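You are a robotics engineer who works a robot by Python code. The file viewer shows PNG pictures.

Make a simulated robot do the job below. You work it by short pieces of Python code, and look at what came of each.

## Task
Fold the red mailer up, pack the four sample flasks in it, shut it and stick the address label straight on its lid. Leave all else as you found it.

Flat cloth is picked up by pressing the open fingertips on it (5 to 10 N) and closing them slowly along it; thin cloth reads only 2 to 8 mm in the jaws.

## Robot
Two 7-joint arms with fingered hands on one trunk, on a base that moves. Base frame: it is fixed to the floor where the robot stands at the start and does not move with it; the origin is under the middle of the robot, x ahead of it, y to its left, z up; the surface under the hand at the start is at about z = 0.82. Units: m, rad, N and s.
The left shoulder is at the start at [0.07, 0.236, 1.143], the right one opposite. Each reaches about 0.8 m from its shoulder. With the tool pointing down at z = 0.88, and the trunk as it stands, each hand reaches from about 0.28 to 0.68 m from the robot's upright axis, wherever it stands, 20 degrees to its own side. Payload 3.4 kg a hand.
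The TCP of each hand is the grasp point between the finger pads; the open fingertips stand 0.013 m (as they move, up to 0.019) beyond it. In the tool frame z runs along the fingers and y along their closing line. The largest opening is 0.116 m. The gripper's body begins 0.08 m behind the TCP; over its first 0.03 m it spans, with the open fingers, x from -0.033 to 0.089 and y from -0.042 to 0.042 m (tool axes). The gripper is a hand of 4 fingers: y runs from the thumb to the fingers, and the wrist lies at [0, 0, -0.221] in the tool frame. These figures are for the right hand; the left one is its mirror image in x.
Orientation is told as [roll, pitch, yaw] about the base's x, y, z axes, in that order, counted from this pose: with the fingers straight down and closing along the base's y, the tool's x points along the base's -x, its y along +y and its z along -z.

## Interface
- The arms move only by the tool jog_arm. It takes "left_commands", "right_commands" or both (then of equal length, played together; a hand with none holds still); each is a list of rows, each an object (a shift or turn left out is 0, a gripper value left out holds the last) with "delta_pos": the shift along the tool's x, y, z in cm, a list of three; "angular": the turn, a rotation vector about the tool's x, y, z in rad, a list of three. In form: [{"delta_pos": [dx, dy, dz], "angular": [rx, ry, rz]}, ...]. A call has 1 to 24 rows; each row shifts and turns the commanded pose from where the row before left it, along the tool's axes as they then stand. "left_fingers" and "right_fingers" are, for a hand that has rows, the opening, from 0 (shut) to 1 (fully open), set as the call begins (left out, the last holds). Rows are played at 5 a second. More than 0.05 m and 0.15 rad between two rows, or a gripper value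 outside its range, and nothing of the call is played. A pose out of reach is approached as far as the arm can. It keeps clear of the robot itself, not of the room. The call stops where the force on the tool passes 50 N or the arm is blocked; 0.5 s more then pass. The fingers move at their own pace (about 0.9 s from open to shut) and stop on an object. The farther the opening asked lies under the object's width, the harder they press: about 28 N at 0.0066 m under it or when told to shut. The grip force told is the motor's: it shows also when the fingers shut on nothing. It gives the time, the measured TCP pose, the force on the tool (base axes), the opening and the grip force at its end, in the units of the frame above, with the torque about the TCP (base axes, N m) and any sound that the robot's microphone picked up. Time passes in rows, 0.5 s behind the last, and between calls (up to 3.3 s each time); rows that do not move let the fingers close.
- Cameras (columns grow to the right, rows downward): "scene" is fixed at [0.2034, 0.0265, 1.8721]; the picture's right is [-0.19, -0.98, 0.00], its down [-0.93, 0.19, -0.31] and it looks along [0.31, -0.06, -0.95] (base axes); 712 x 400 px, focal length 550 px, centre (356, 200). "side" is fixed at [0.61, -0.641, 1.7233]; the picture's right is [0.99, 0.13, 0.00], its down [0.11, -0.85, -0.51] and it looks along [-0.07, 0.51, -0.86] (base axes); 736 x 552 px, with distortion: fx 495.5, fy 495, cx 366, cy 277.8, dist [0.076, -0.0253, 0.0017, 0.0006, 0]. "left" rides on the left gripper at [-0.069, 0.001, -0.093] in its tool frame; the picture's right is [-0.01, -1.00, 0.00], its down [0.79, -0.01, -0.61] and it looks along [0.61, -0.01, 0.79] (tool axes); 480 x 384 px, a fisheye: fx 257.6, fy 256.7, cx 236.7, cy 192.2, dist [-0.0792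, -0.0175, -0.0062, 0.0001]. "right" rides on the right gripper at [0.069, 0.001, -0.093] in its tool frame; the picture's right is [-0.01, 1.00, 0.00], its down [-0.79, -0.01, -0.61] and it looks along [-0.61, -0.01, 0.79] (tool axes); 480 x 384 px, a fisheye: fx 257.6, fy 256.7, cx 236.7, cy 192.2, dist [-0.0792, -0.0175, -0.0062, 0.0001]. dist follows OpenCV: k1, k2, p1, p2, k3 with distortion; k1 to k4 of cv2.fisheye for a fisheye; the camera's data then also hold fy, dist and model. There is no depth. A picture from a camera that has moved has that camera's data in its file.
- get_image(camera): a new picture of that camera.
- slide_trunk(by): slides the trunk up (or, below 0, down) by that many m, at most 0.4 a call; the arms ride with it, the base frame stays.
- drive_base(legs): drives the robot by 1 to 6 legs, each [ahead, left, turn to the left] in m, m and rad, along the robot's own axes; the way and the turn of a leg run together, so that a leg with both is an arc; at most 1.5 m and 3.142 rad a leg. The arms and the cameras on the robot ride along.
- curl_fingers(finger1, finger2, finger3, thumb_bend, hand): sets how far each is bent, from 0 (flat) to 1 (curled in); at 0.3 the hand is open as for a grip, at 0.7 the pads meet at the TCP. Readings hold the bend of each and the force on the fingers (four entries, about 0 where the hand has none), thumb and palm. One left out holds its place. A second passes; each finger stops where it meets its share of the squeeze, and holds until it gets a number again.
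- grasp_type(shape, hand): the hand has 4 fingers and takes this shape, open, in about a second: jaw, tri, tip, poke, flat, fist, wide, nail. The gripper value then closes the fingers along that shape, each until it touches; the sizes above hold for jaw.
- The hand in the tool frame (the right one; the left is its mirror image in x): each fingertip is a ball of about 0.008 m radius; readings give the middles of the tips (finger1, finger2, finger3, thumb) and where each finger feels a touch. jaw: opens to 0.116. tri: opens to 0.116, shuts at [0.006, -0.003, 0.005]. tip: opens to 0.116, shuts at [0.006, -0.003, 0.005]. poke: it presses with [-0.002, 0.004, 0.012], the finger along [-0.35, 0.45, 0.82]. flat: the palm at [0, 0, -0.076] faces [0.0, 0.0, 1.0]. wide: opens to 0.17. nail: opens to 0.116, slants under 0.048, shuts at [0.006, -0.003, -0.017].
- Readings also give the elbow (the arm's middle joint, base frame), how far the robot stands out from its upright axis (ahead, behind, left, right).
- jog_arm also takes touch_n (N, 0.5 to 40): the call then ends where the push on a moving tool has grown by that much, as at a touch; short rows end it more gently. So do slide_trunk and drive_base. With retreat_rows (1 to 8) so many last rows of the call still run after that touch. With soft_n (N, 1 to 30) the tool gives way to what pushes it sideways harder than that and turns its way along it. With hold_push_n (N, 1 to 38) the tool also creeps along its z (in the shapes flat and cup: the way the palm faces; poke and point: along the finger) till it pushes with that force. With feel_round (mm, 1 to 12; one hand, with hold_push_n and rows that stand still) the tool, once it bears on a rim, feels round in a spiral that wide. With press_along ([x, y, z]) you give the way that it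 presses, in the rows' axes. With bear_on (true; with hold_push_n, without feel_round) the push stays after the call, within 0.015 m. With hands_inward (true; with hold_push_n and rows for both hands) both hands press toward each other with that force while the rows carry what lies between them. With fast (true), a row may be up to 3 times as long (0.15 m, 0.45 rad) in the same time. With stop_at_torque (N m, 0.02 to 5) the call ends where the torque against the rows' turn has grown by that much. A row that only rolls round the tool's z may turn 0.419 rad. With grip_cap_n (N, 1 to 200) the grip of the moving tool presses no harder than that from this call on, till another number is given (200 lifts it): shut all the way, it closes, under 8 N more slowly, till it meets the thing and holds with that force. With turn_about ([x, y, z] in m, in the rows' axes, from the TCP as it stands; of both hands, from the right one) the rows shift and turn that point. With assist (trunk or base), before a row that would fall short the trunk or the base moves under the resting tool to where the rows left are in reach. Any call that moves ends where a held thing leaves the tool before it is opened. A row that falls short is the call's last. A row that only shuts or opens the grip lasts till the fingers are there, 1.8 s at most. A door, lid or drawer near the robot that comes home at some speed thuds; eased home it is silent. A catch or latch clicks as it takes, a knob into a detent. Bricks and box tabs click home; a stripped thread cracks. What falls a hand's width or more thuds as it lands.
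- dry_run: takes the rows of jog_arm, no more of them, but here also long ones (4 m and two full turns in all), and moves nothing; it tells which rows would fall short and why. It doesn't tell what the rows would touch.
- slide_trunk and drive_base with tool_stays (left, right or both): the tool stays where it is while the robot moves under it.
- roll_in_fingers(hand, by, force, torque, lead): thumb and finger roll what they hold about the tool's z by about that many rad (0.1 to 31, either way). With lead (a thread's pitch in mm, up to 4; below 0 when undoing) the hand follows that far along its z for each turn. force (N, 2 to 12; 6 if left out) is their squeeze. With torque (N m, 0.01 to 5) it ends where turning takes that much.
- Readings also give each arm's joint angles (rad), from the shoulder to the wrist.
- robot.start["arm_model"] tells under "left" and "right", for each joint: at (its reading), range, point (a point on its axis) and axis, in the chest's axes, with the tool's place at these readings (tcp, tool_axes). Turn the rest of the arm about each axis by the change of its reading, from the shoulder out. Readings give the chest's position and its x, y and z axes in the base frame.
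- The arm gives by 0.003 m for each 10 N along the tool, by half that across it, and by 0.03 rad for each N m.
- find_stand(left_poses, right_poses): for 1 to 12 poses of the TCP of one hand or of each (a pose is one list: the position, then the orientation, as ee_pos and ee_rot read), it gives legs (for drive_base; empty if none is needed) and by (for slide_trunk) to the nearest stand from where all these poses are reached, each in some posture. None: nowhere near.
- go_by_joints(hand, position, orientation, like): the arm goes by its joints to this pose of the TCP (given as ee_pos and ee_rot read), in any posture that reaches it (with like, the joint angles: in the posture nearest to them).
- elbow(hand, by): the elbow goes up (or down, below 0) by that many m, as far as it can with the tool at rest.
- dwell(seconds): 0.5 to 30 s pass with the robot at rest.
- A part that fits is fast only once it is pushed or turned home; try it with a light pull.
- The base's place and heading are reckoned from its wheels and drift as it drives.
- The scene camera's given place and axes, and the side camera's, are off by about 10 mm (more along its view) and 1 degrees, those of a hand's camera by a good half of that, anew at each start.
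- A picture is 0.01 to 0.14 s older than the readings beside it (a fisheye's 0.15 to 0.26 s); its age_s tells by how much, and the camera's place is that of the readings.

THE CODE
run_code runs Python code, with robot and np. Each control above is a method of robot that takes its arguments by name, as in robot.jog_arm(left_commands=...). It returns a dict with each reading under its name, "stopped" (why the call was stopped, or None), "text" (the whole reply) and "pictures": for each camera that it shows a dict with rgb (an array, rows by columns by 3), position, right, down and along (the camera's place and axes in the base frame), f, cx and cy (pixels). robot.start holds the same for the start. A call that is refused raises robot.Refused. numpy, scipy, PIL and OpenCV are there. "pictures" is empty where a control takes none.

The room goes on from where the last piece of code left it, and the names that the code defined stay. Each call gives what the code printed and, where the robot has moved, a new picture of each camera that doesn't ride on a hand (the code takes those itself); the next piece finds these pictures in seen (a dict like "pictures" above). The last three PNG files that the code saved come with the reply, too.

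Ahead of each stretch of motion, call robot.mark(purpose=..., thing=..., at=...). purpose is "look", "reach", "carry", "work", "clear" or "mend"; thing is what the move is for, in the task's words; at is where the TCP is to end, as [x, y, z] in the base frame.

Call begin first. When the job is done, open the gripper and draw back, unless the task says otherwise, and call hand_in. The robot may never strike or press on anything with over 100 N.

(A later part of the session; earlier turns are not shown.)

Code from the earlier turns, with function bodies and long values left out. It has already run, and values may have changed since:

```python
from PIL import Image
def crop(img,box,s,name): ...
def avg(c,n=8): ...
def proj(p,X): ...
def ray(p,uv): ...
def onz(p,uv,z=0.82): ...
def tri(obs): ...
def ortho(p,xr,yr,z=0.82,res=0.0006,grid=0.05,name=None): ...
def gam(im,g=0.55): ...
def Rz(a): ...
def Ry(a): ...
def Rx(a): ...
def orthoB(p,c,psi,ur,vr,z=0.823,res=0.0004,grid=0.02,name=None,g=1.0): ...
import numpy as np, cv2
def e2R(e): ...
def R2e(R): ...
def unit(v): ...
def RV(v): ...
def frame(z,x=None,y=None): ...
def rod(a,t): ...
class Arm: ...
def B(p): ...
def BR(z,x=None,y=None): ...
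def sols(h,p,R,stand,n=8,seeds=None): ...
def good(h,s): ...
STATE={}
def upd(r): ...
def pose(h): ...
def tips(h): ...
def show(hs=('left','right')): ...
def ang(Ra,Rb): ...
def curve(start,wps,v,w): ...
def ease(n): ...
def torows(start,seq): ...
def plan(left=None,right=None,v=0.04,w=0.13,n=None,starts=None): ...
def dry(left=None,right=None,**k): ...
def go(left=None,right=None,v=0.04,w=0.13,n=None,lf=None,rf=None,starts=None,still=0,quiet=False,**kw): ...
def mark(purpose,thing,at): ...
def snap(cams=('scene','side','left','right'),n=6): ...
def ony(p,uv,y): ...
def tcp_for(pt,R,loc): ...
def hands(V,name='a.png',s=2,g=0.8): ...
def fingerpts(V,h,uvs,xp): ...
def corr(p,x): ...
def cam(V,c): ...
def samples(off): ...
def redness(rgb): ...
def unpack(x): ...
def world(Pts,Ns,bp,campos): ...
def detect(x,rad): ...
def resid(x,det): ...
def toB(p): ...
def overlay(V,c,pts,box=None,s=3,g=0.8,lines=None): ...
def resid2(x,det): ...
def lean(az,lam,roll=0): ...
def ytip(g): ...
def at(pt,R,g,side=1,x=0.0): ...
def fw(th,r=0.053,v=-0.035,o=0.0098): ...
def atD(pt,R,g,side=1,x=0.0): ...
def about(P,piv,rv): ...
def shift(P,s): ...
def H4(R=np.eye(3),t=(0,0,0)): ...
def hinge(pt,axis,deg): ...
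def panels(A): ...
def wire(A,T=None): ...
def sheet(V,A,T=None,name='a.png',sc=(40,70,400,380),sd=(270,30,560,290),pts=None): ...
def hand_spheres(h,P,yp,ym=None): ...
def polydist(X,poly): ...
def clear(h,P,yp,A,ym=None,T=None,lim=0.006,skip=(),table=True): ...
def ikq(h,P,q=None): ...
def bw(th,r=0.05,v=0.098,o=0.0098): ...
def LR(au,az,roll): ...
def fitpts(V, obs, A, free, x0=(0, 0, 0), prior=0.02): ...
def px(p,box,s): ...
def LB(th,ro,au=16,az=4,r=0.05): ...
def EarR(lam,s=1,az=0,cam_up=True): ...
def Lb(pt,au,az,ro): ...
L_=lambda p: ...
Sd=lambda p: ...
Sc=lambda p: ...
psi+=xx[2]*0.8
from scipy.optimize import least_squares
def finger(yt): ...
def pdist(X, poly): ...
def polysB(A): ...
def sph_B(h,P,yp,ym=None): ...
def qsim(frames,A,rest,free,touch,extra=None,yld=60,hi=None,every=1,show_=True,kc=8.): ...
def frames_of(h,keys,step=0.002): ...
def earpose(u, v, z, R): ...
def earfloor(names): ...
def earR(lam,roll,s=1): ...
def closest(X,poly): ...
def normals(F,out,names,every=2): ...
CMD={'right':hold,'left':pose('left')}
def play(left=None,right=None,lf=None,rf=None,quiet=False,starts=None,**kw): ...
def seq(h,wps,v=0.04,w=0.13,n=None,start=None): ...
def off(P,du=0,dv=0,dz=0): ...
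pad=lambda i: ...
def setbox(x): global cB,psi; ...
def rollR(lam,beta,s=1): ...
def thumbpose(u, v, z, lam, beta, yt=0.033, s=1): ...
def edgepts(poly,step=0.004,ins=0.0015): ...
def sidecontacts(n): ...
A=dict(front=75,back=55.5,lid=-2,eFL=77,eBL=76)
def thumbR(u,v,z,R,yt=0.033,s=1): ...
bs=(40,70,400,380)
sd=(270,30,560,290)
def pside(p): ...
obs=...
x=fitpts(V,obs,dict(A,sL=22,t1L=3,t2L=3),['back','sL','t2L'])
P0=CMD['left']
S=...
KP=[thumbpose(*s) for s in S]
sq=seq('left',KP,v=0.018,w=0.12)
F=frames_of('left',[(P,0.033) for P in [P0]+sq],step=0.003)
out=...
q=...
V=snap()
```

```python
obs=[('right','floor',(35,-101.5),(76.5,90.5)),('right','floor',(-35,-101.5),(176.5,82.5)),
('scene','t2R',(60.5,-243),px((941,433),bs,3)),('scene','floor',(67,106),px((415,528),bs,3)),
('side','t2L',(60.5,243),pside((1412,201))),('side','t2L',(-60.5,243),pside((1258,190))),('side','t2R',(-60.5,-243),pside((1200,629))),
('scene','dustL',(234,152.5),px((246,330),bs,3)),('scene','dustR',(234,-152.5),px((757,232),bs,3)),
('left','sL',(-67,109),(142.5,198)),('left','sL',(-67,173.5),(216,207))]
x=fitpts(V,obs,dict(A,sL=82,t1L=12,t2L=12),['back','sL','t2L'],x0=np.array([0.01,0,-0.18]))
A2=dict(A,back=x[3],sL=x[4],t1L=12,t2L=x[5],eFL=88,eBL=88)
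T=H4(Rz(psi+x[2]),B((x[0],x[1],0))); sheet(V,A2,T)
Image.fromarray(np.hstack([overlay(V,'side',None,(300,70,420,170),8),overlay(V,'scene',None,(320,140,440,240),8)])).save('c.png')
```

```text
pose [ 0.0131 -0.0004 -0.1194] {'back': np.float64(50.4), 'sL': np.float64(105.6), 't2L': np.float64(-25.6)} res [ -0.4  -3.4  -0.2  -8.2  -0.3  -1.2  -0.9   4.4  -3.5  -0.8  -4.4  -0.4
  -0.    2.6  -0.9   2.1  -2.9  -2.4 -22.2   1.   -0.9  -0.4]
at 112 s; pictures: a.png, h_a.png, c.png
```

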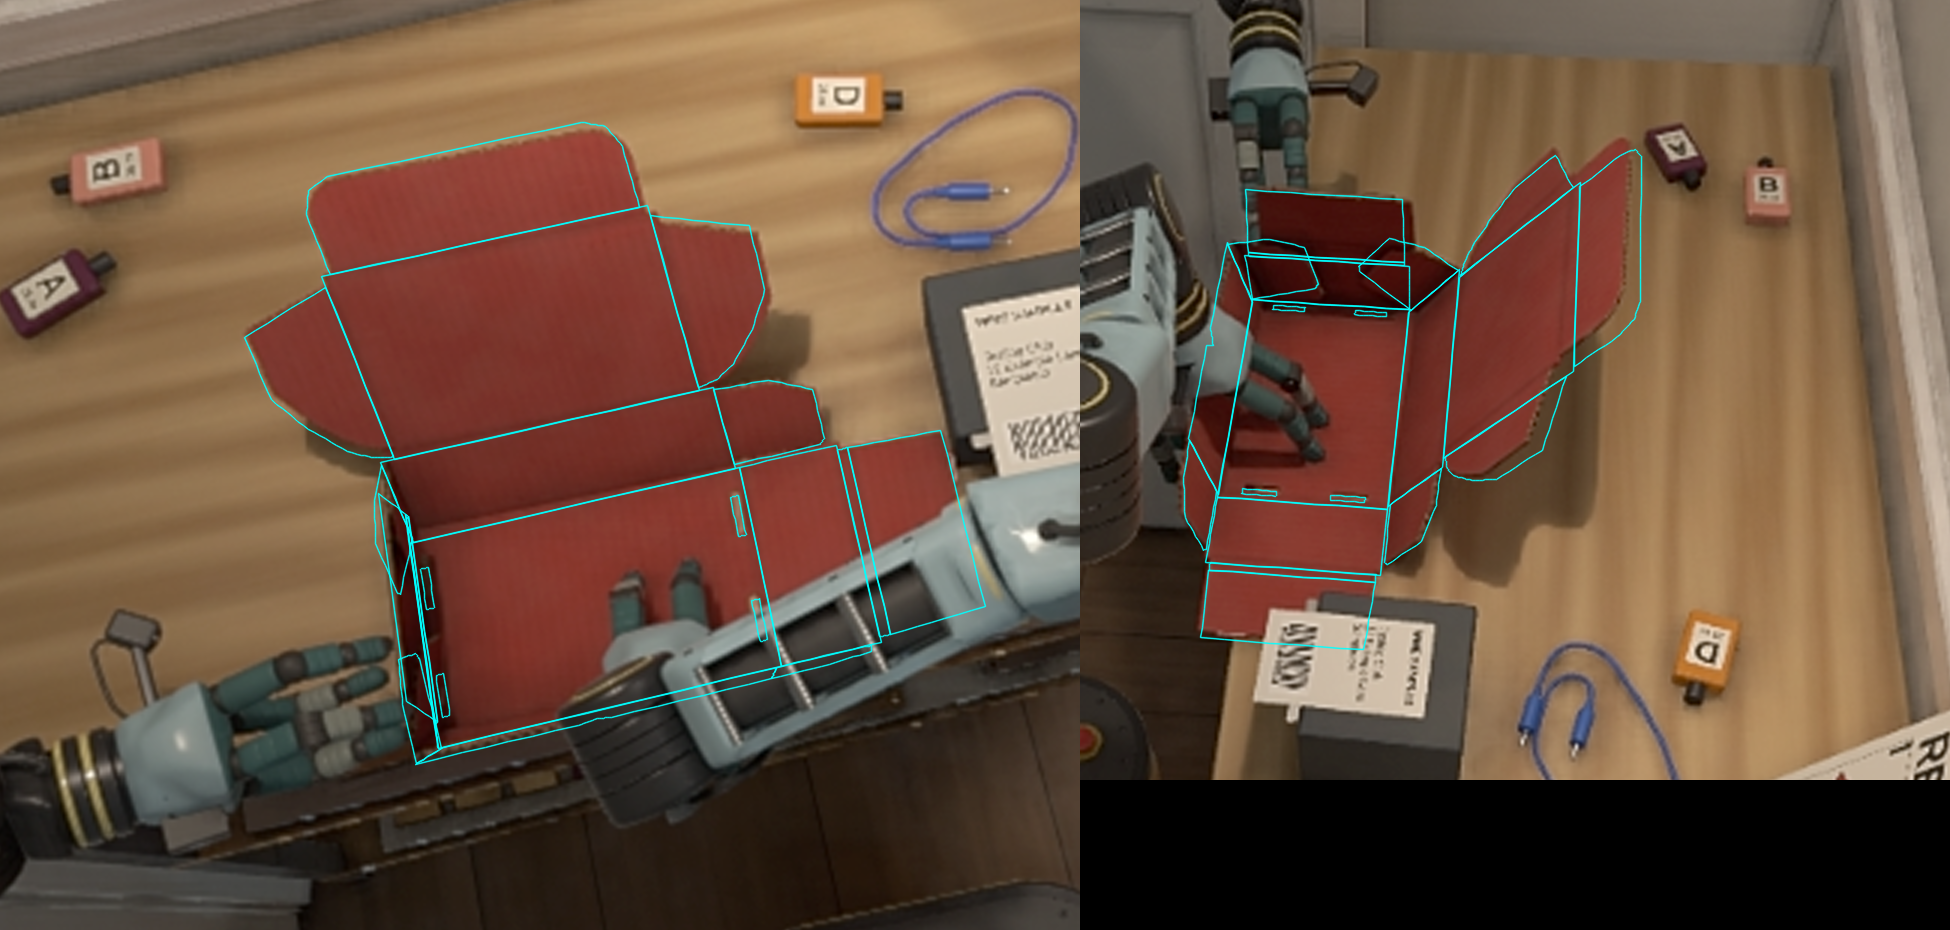

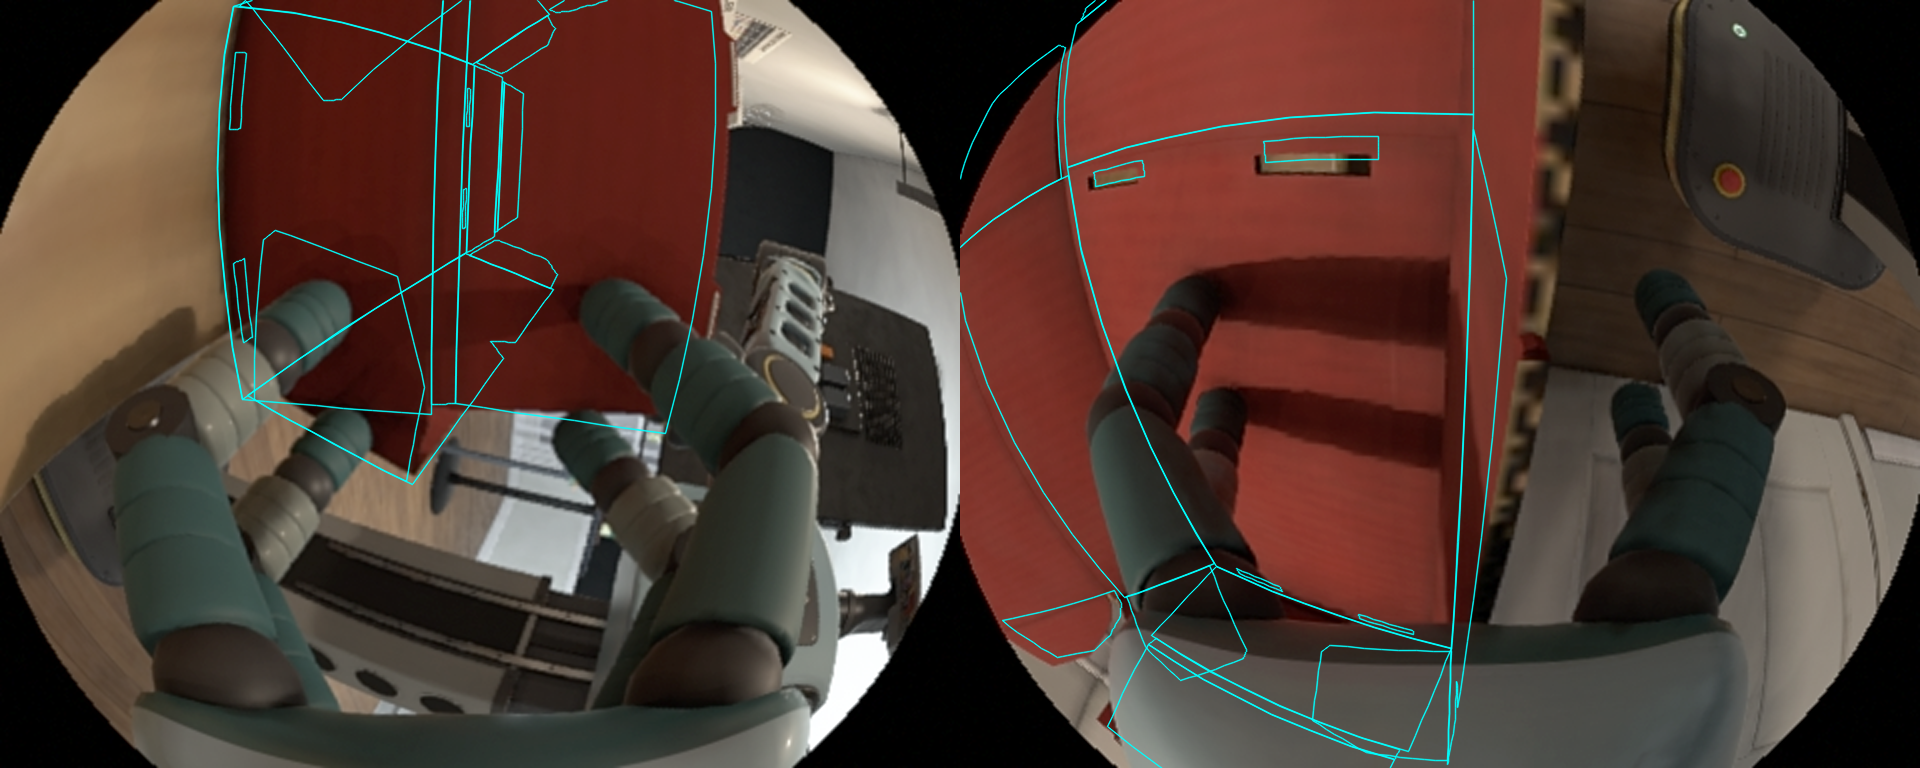

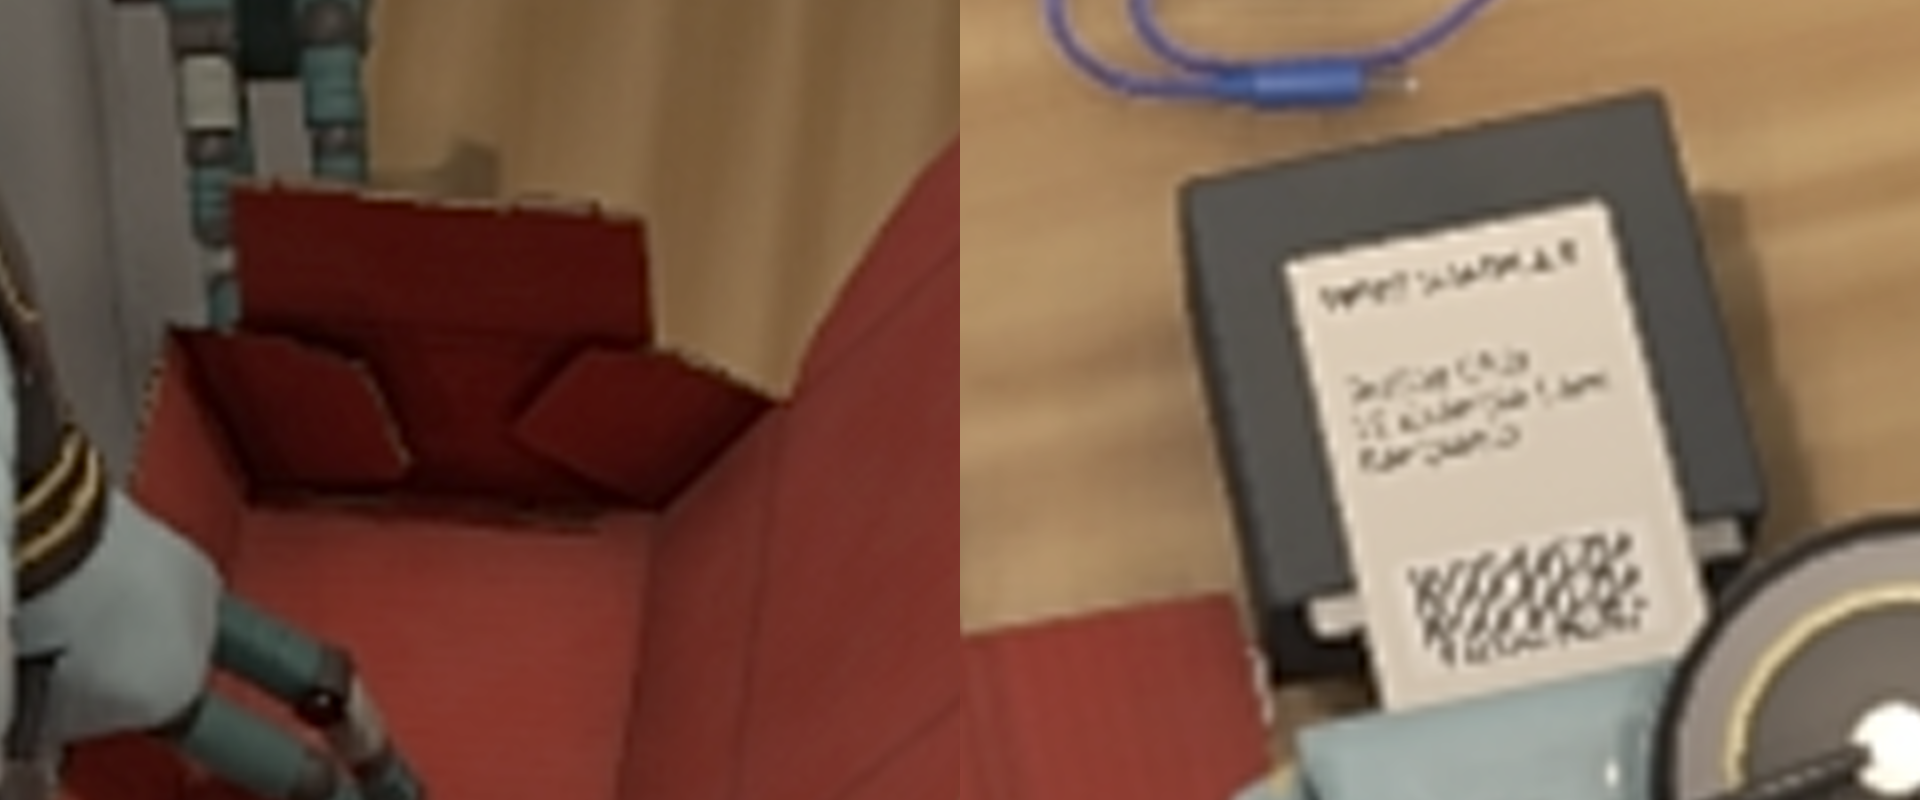

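```python
c8=lambda p:px(p,(300,70,420,170),8)
obs=[('right','floor',(35,-101.5),(76.5,90.5)),('right','floor',(-35,-101.5),(176.5,82.5)),
('scene','t2R',(60.5,-243),px((1232-960,597),(320,140,440,240),8)),('scene','floor',(67,106),px((415,528),bs,3)),
('side','t2L',(60.5,243),c8((642,220))),('side','t2L',(-60.5,243),c8((232,185))),('side','t2R',(-60.5,-243),pside((1200,629))),
('scene','dustL',(234,152.5),px((246,330),bs,3)),('scene','dustR',(234,-152.5),px((757,232),bs,3)),
('left','t2L',(-23,245),(358,146)),('left','t2L',(23,245),(367,61)),('left','sL',(-67,173.5),(216,207)),('left','front',(-131,106),(208,237)),
('side','eFL',(-74,167),c8((410,465))),('side','eFL',(-113,167),c8((360,360))),('side','eBL',(74,167),c8((520,428))),('side','eBL',(113,167),c8((595,348))),('side','back',(131,106),c8((780,402))),('side','front',(-131,106),c8((170,327)))]
x=fitpts(V,obs,dict(A,sL=90,t1L=6,t2L=6,eFL=90,eBL=90),['back','sL','t2L','front','eFL','eBL'],x0=np.array([0.015,0,-0.16]))
A2=dict(A,**dict(zip(['back','sL','t2L','front','eFL','eBL'],x[3:])),t1L=6)
T=H4(Rz(psi+x[2]),B((x[0],x[1],0))); sheet(V,A2,T)
```

```text
pose [ 0.016   0.0009 -0.1436] {'back': np.float64(52.3), 'sL': np.float64(101.3), 't2L': np.float64(-11.5), 'front': np.float64(76.3), 'eFL': np.float64(99.4), 'eBL': np.float64(101.8)} res [-0.5 -2.  -0.4 -2.5 -0.3  0.2 -1.3  1.8 -0.8 -2.2 -1.7 -1.9 -1.2  1.3
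 -0.5  0.  -1.2 -0.9 -3.2  2.2 -2.7 -2.  -4.7 -0.9 -5.1 -0.6 -0.5 -0.2
  1.5  0.6 -0.9 -0.3 -0.5  0.4  0.3 -0.8  0.5 -1.3]
at 112 s; pictures: a.png, h_a.png
```

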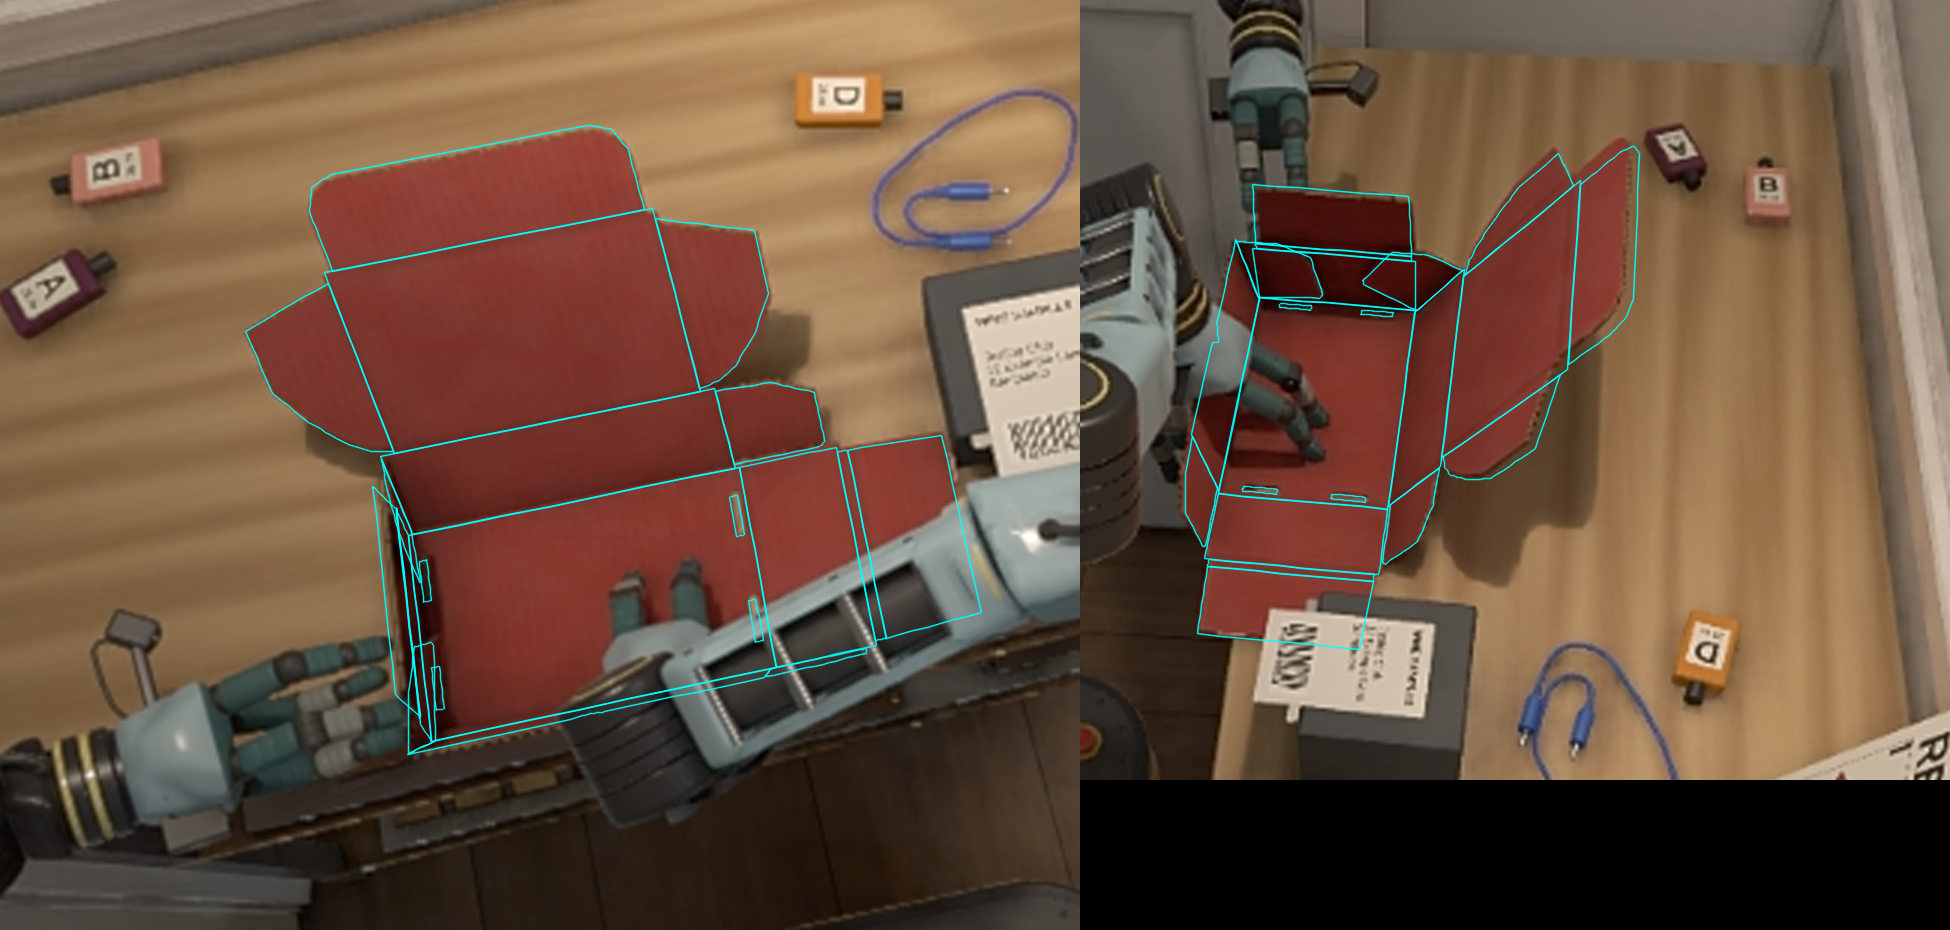

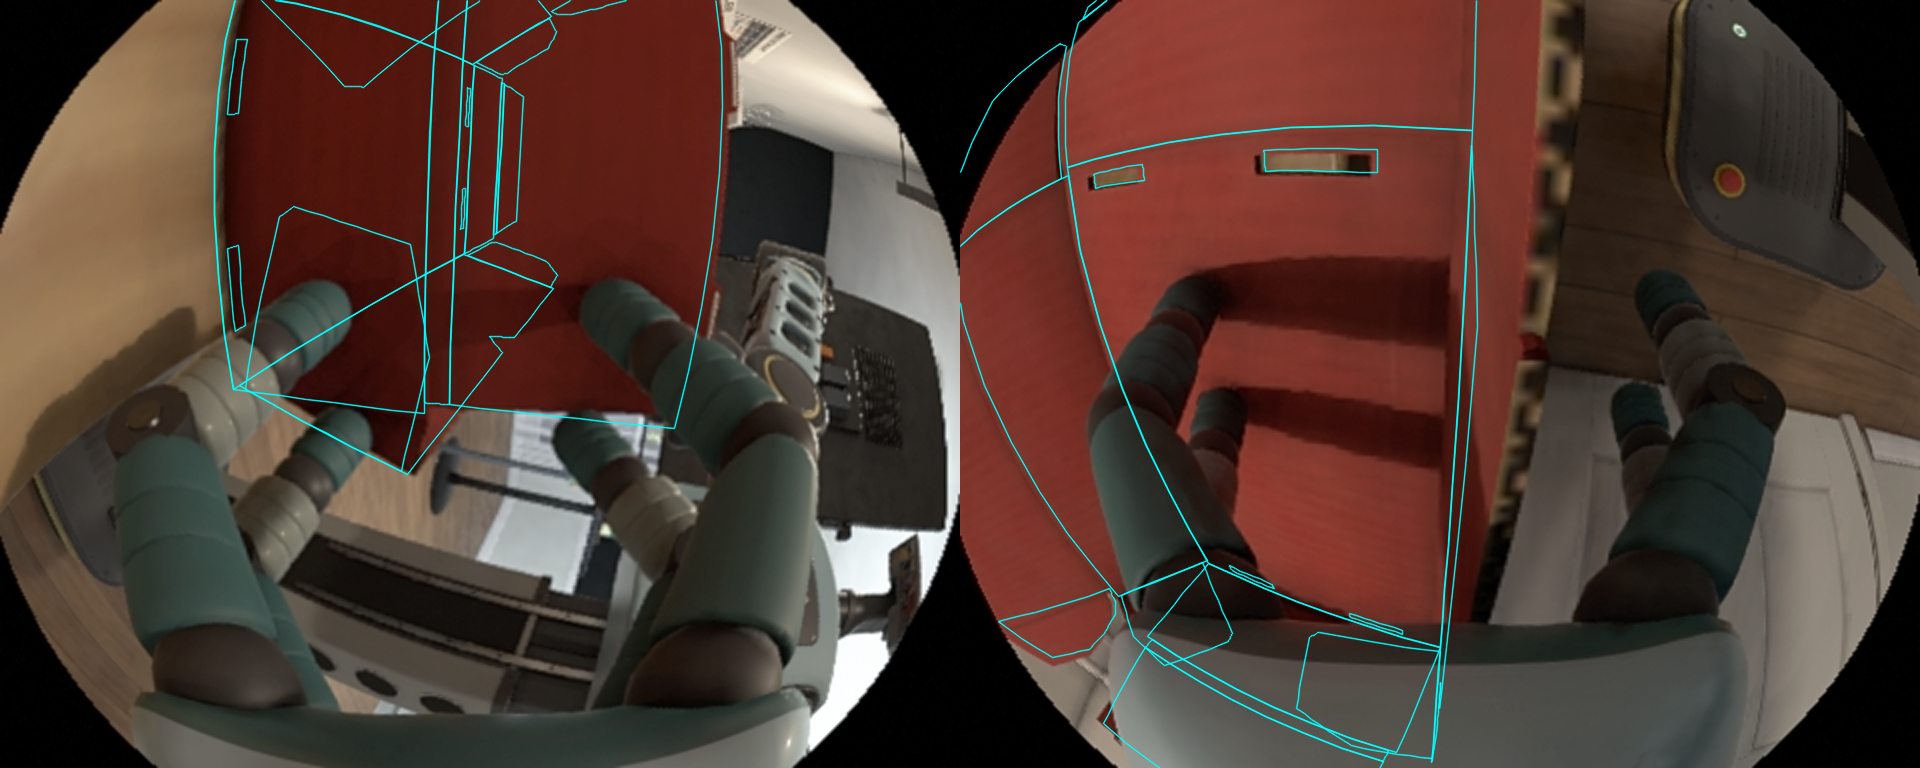

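```python
def Tof(x,roll=0,pitch=0):
    T=H4(Rz(psi+x[2]),B((x[0],x[1],0)))
    if roll: T=T@hinge((0,-0.109*np.sign(roll),-0.003),(1,0,0),roll)
    if pitch: T=T@hinge((-0.04,0,-0.003),(0,-1,0),pitch)
    return T
def fit2(V,obs,A,free,x0=(0,0,0),extra=None,W=dict(left=.4,right=.4,scene=1,side=1),tie={}):
    def mk(x):
        AA={**A,**dict(zip(free,x[3:]))}
        for k,v in tie.items(): AA[k]=AA[v]
        T=Tof(x,AA.get('roll',0),AA.get('pitch',0)); return T,AA
    def f(x):
        T,AA=mk(x); Pn=panels(AA); r=[]
        for c,n,loc,uv in obs:
            X=(T@Pn[n][0]@np.array([loc[0]/1000,loc[1]/1000,(loc[2]/1000 if len(loc)>2 else -0.0015 if n!='floor' else 0),1]))[:3]
            r+=list(W[c]*(proj(cam(V,c),X)[0]-np.array(uv)))
        return np.r_[r,extra(T,AA) if extra else []]
    s=least_squares(f,np.r_[x0,[A.get(k,0.1) for k in free]],x_scale=np.r_[.001,.001,.01,np.ones(len(free))],loss='soft_l1')
    print('pose',s.x[:3].round(4),{k:round(float(v),1) for k,v in zip(free,s.x[3:])},'res',s.fun.round(1)); return (s.x,)+mk(s.x)
tl=np.array(tips('left'))
def ex(T,AA):
    w=wire(AA,T)['t2L'][:-1]; return (pdist(tl[2:4],w)-0.009)*500
x,T,A2=fit2(V,obs,dict(A,sL=90,t1L=6,t2L=6,eFL=90,eBL=90,roll=0.5),['back','sL','t2L','front','eFL','eBL','roll'],x0=(0.015,0,-0.15),extra=ex,tie={'t1L':'t2L'})
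sheet(V,A2,T)
print(np.round((np.c_[tl,np.ones(4)]@np.linalg.inv(T).T)[:,:3],4))
```

```text
pose [ 0.017   0.0008 -0.1486] {'back': 53.7, 'sL': 97.4, 't2L': 2.6, 'front': 74.3, 'eFL': 102.6, 'eBL': 102.5, 'roll': 0.6} res [-0.4 -0.9 -0.6 -0.8 -0.2  0.4 -1.6  0.7 -0.4 -1.6 -1.3 -1.5 -1.2  1.6
 -0.3 -0.6  0.2 -0.2 -0.1 -0.7 -0.2 -1.2 -1.   0.4 -0.8  0.3 -0.7 -0.4
  0.8  0.5 -0.7 -0.3 -0.6  0.4  0.5 -1.5  0.1 -1.8  0.4  2.6]
[[-0.0317  0.1283  0.0441]
 [-0.0696  0.1216  0.0431]
 [-0.0669  0.1005  0.1029]
 [-0.029   0.1058  0.1057]]
at 112 s; pictures: a.png, h_a.png
```

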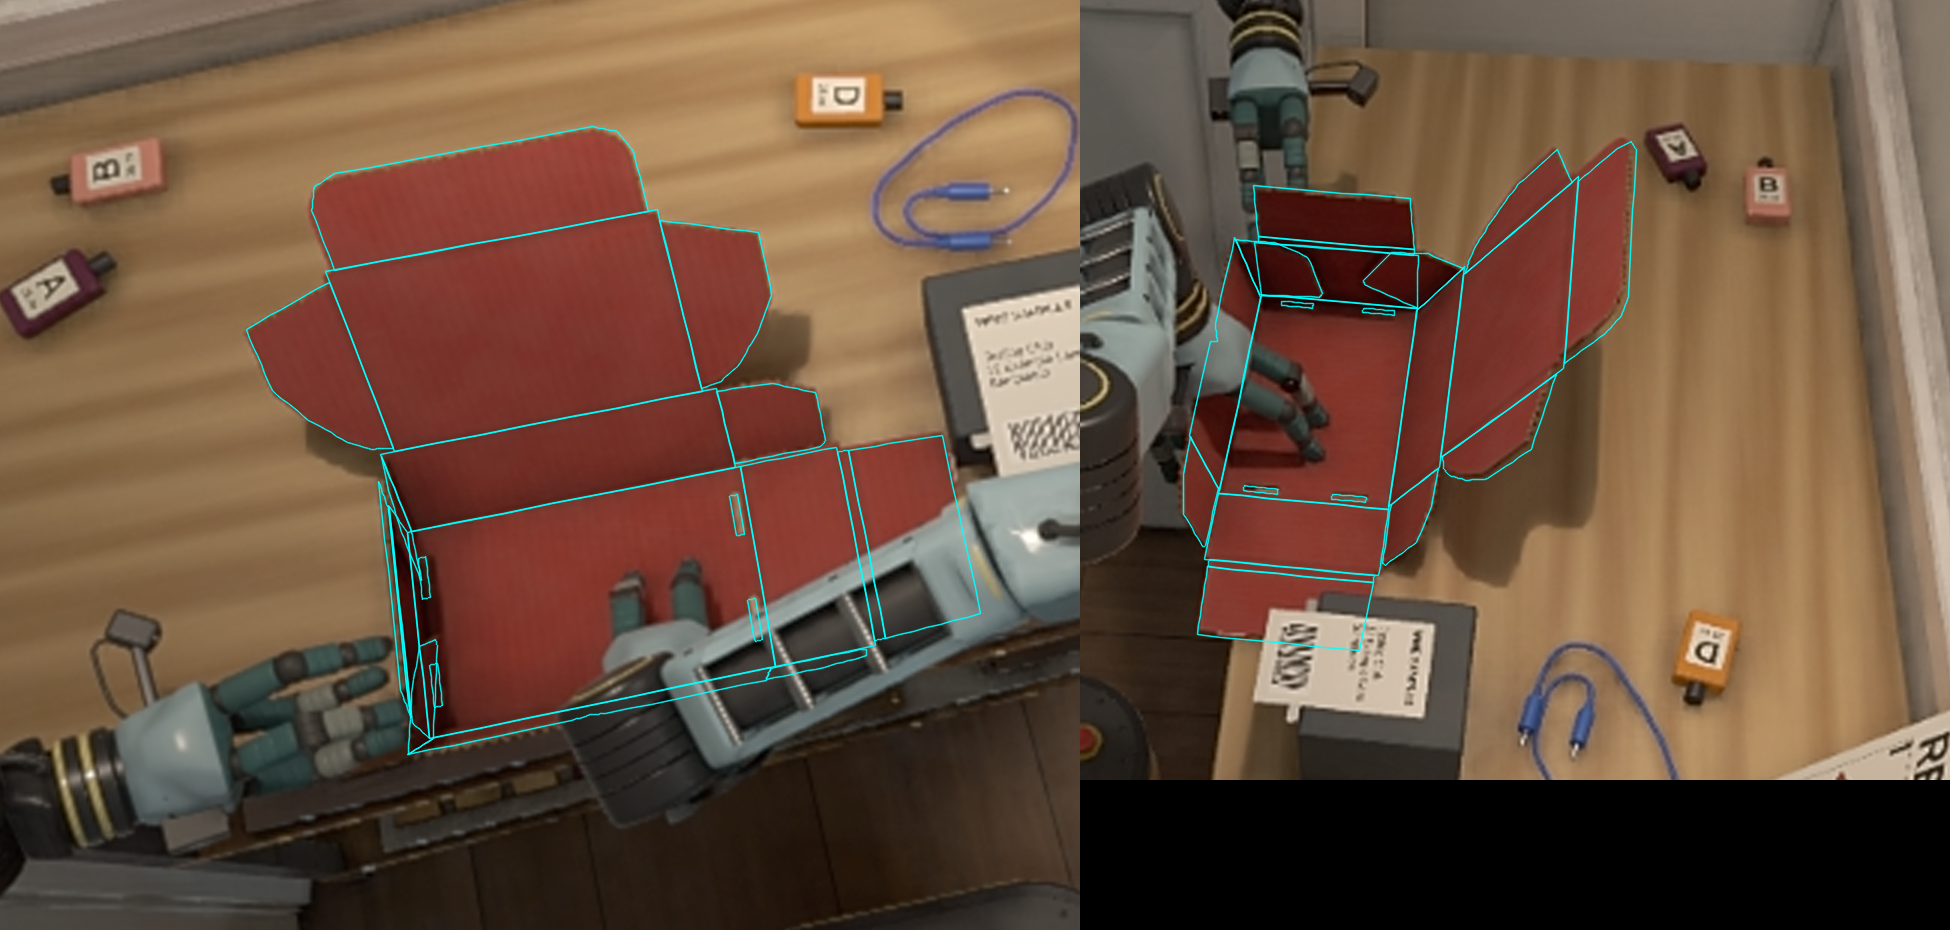

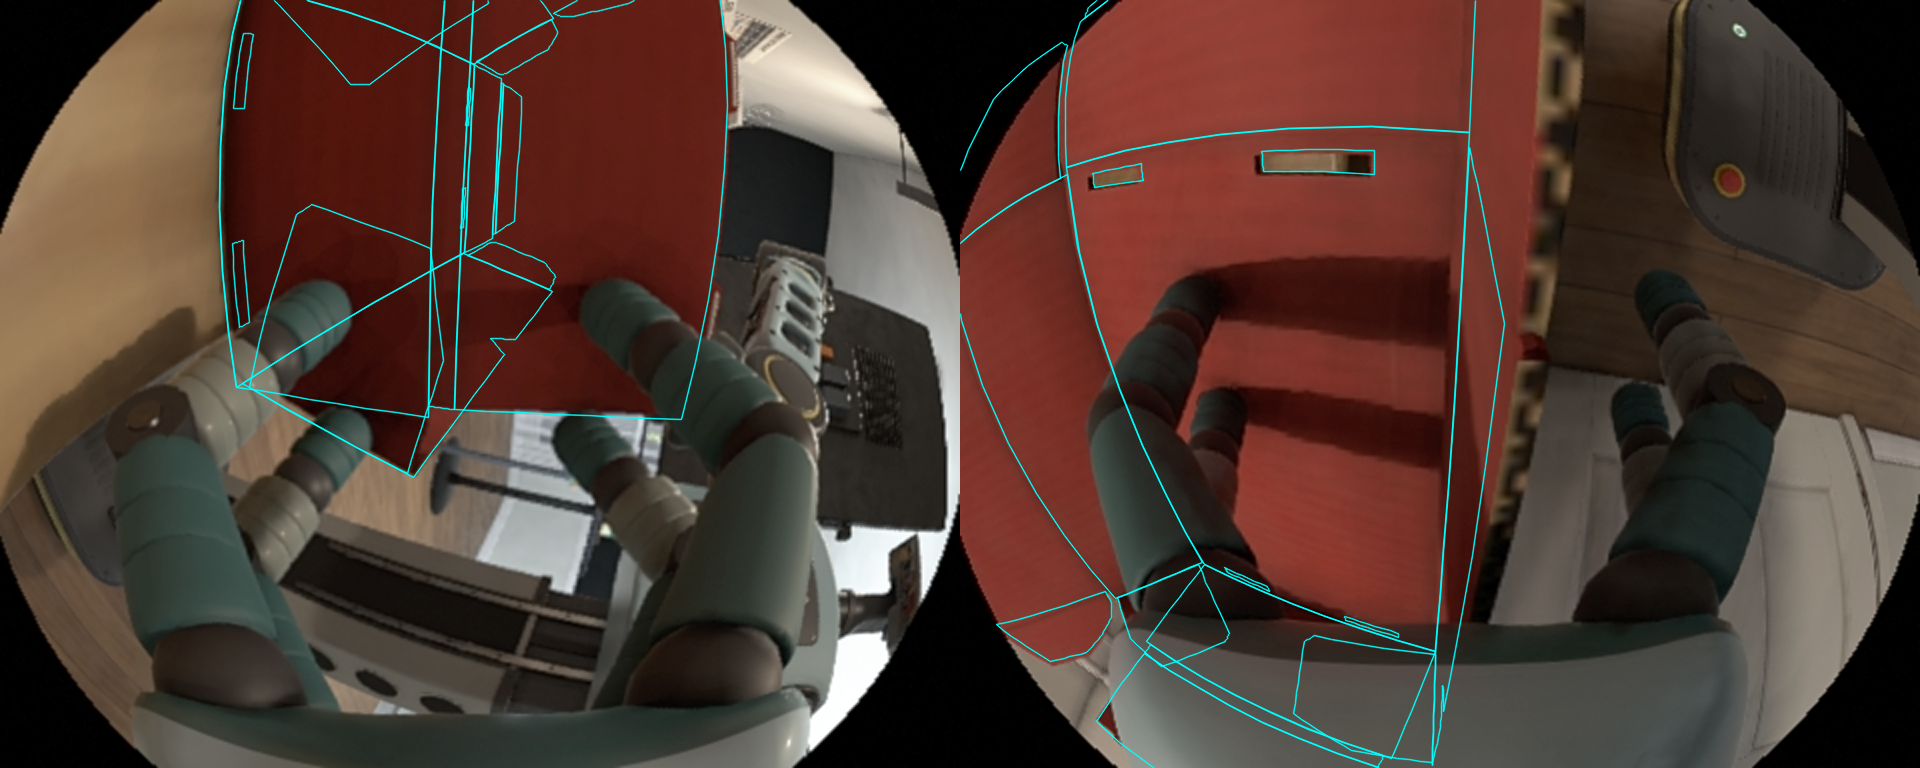

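```python
setbox(x)
A=dict(front=75,back=53.5,lid=-2,eFL=92,eBL=92)
P0=CMD['left']; print(np.round(toB(P0[0]+P0[1]@np.array([-0.019,-0.033,0.005])),4))
KP=[thumbpose(-0.028,0.106,0.105,71,-5),thumbpose(-0.010,0.105,0.105,72,-4),thumbpose(0.009,0.102,0.106,72,1)]
sq=seq('left',KP,v=0.012,w=0.09); print(len(sq))
for P in sq: print(np.round(toB(P[0]+P[1]@np.array([-0.019,-0.033,0.005])),4),np.round(toB(P[0]+P[1]@np.array([0.019,-0.033,0.005])),4),np.round(ikq('left',P)[3],3))
mark('mend','red mailer: fingers onto the middle of the left side wall',sq[-1][0])
r=play(left=sq)
print(np.round([toB(t) for t in tips('left')],4)); print(STATE['right_wrist_force'])
V=snap(); sheet(V,dict(A,sL=88,t1L=12,t2L=12))
```

```text
box [0.4612 0.2131 0.823 ] 0.007
[-0.0258  0.1046  0.107 ]
7
[-0.0262  0.1058  0.1065] [-0.0639  0.1009  0.1064] [0.385 0.538 0.975]
[-0.0269  0.1068  0.1058] [-0.0649  0.1052  0.1062] [0.404 0.543 0.974]
[-0.0277  0.1065  0.1052] [-0.0656  0.1082  0.1061] [0.423 0.545 0.972]
[-0.024  0.106  0.105] [-0.0618  0.1089  0.1059] [0.434 0.545 0.97 ]
[-0.0097  0.105   0.105 ] [-0.0476  0.1075  0.1058] [0.446 0.544 0.967]
[0.0021 0.1035 0.1055] [-0.0359  0.104   0.1057] [0.445 0.542 0.967]
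[0.009 0.102 0.106] [-0.029   0.1014  0.1058] [0.445 0.54  0.968]
7 rows
t 114.8 stopped None base [0.0315, 0.0673, -0.003] chest [0.0322, 0.0712, 1.1399]
  left pos [0.4462, 0.3283, 0.8982] rot [-1.262, -0.009, 0.027] F [0.0, 2.1, 0.0] M [-0.04, 0.02, -0.03] gap 0.0499 gf 0.1 ff [0.0, 0.0, 1.6, 0.0, 0.0, 0.1]
     q [1.374, 1.382, -1.885, 1.59, -0.215, 1.201, -2.018] elbow [0.1736, 0.5692, 1.1173]
  > left_touch: [-, -, [0.0223, -0.0362, 0.0144], -]
  > right_touch: [-, -, [-0.0186, -0.0587, 0.0097], [0.0193, -0.0591, 0.0105]]
  > left joints allow a turn about the tool's z of: [1.047, -5.061]
[[ 0.0052  0.1219  0.0425]
 [-0.0333  0.1213  0.0419]
 [-0.0334  0.1002  0.1052]
 [ 0.004   0.1006  0.1056]]
[5.2, 1.7, 20.7]
at 115 s; pictures: scene, side, a.png, h_a.png
```

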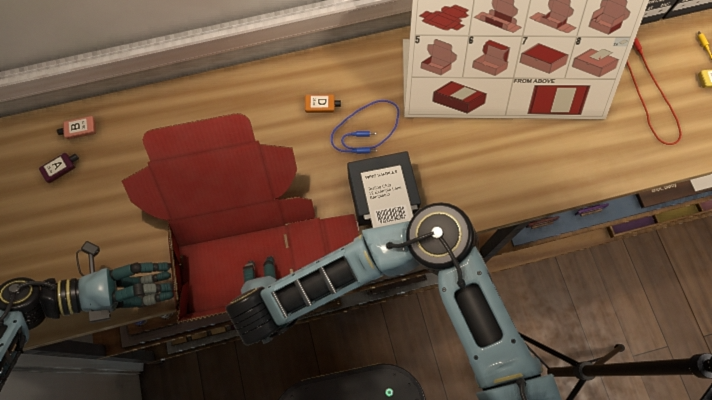

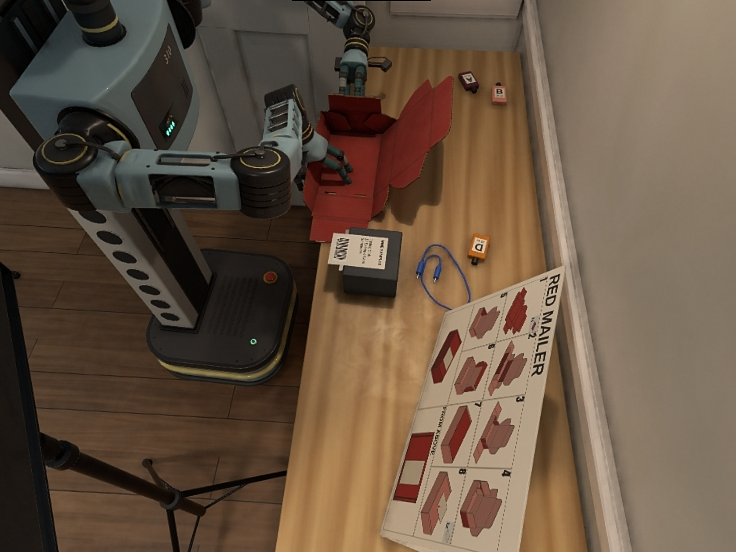

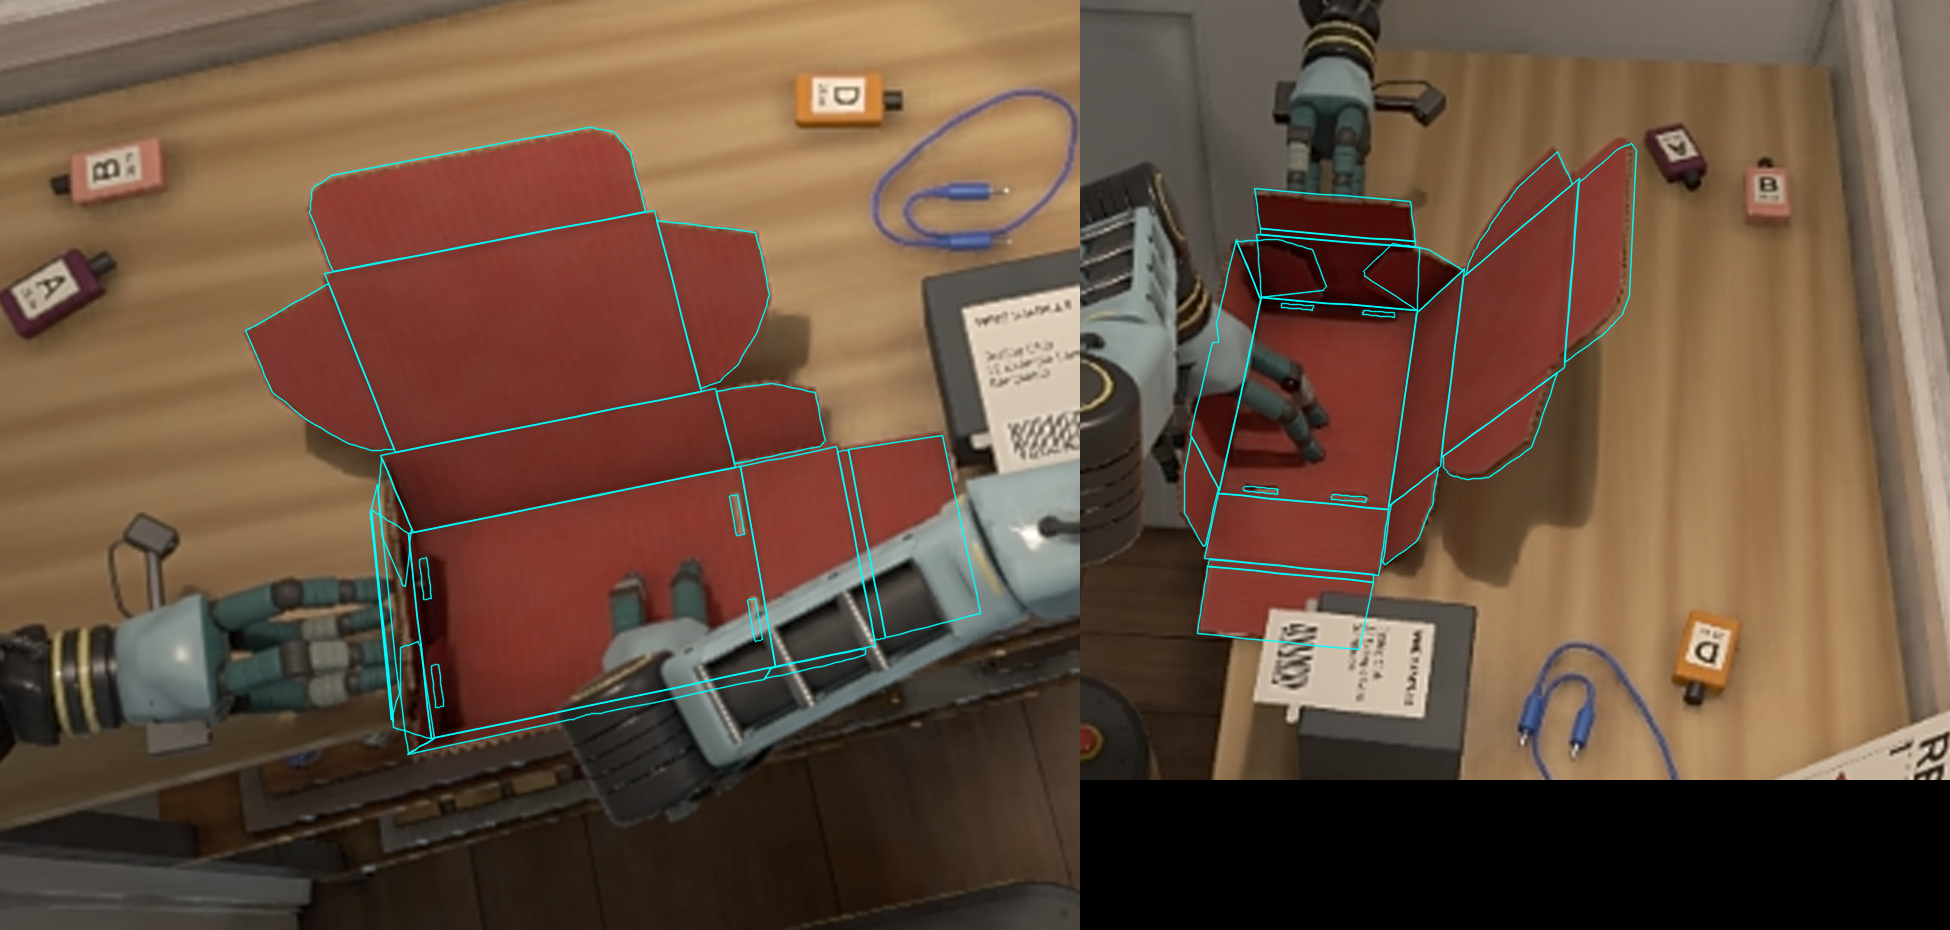

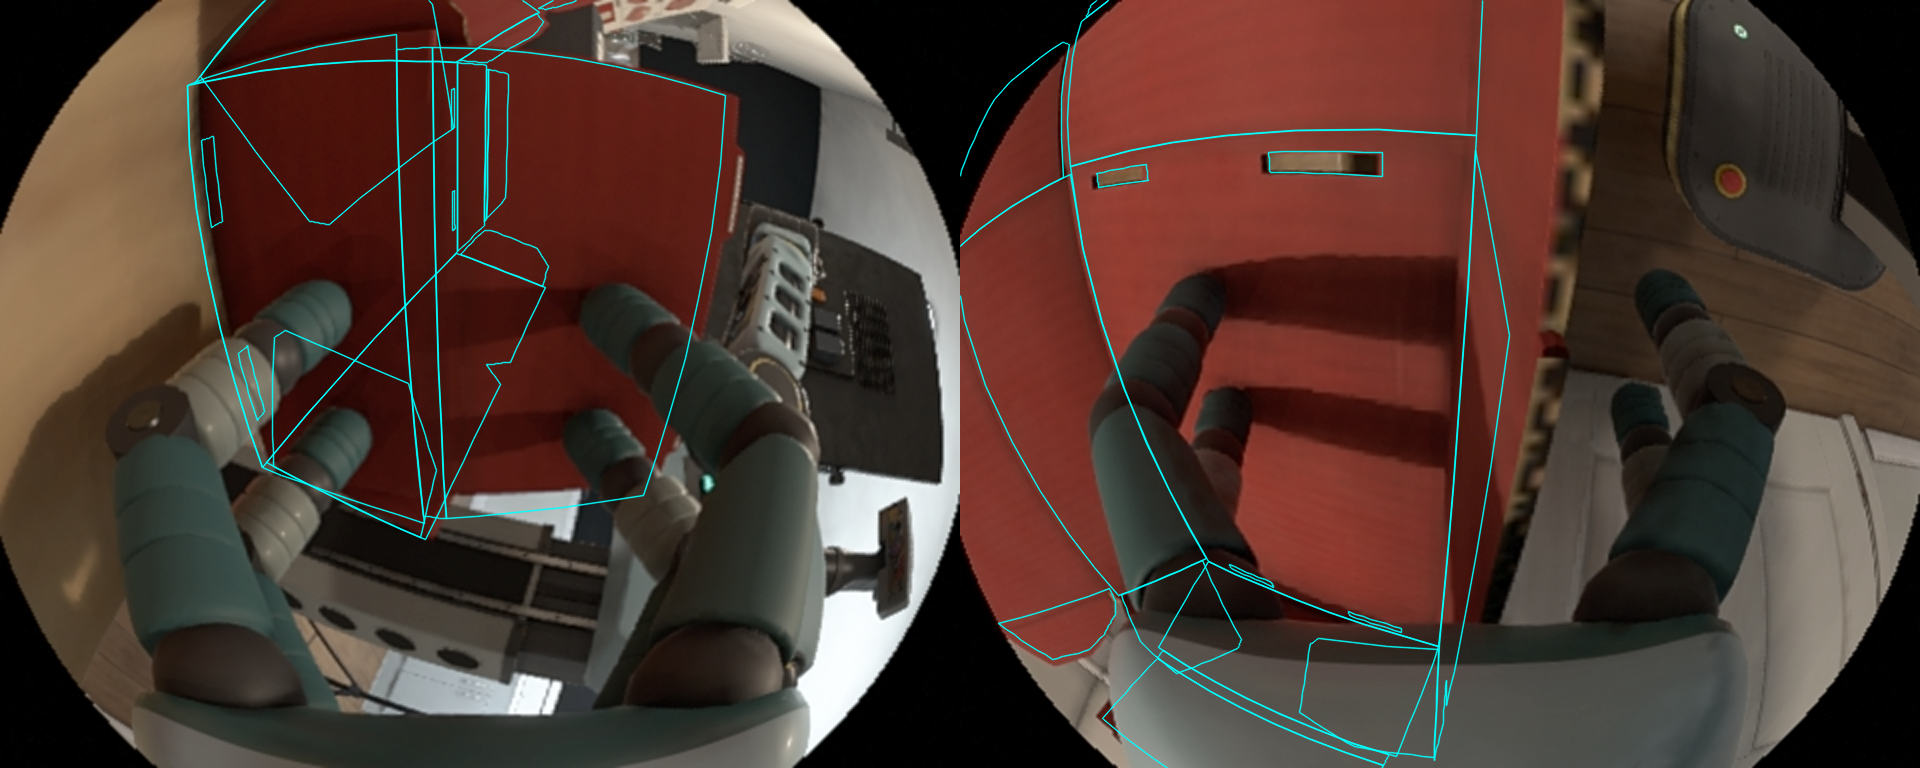

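```python
CMD['left']=pose('left')
KP=[thumbpose(0.005,0.0959,0.102,69.5,0),thumbpose(0.005,0.088,0.0968,62,0),thumbpose(0.005,0.0813,0.089,55,0)]
sq=seq('left',KP,n=5)
mark('work','red mailer: roll the left inner wall over',sq[-1][0])
r=play(left=sq)
print(np.round([toB(t) for t in tips('left')],4)); print(STATE['right_wrist_force'])
V=snap(); A.update(sL=92,t1L=33,t2L=33,eFL=95,eBL=100); sheet(V,A)
def zoom(V,name='c.png',sd=(300,60,420,170),sc=(130,210,250,320),lines=None):
    Image.fromarray(np.hstack([overlay(V,'side',None,sd,8,g=0.6,lines=lines),overlay(V,'scene',None,sc,8,g=0.6,lines=lines)])).save(name)
zoom(V)
```

```text
5 rows
t 116.3 stopped None base [0.0315, 0.0673, -0.003] chest [0.0318, 0.0709, 1.14]
  left pos [0.4479, 0.3169, 0.8897] rot [-0.963, -0.003, 0.009] F [0.0, 1.5, 3.3] M [-0.19, 0.0, 0.01] gap 0.0515 gf 0.1 ff [0.0, 0.1, 1.8, 0.0, 2.0, 0.0]
     q [1.496, 1.415, -1.868, 1.759, -0.599, 1.066, -1.681] elbow [0.1701, 0.5722, 1.126]
  > left_touch: [-, -, [0.0198, -0.0371, 0.0135], [-0.015, -0.0367, 0.0132]]
  > right_touch: [-, -, [-0.0192, -0.0576, 0.01], [0.0201, -0.0587, 0.01]]
  > left joints allow a turn about the tool's z of: [1.222, -4.712]
[[ 0.0067  0.1196  0.0372]
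 [-0.0318  0.1197  0.0369]
 [-0.0311  0.0797  0.0919]
 [ 0.006   0.0806  0.0922]]
[7.4, 2.1, 21.4]
at 116 s; pictures: scene, side, a.png, h_a.png, c.png
```

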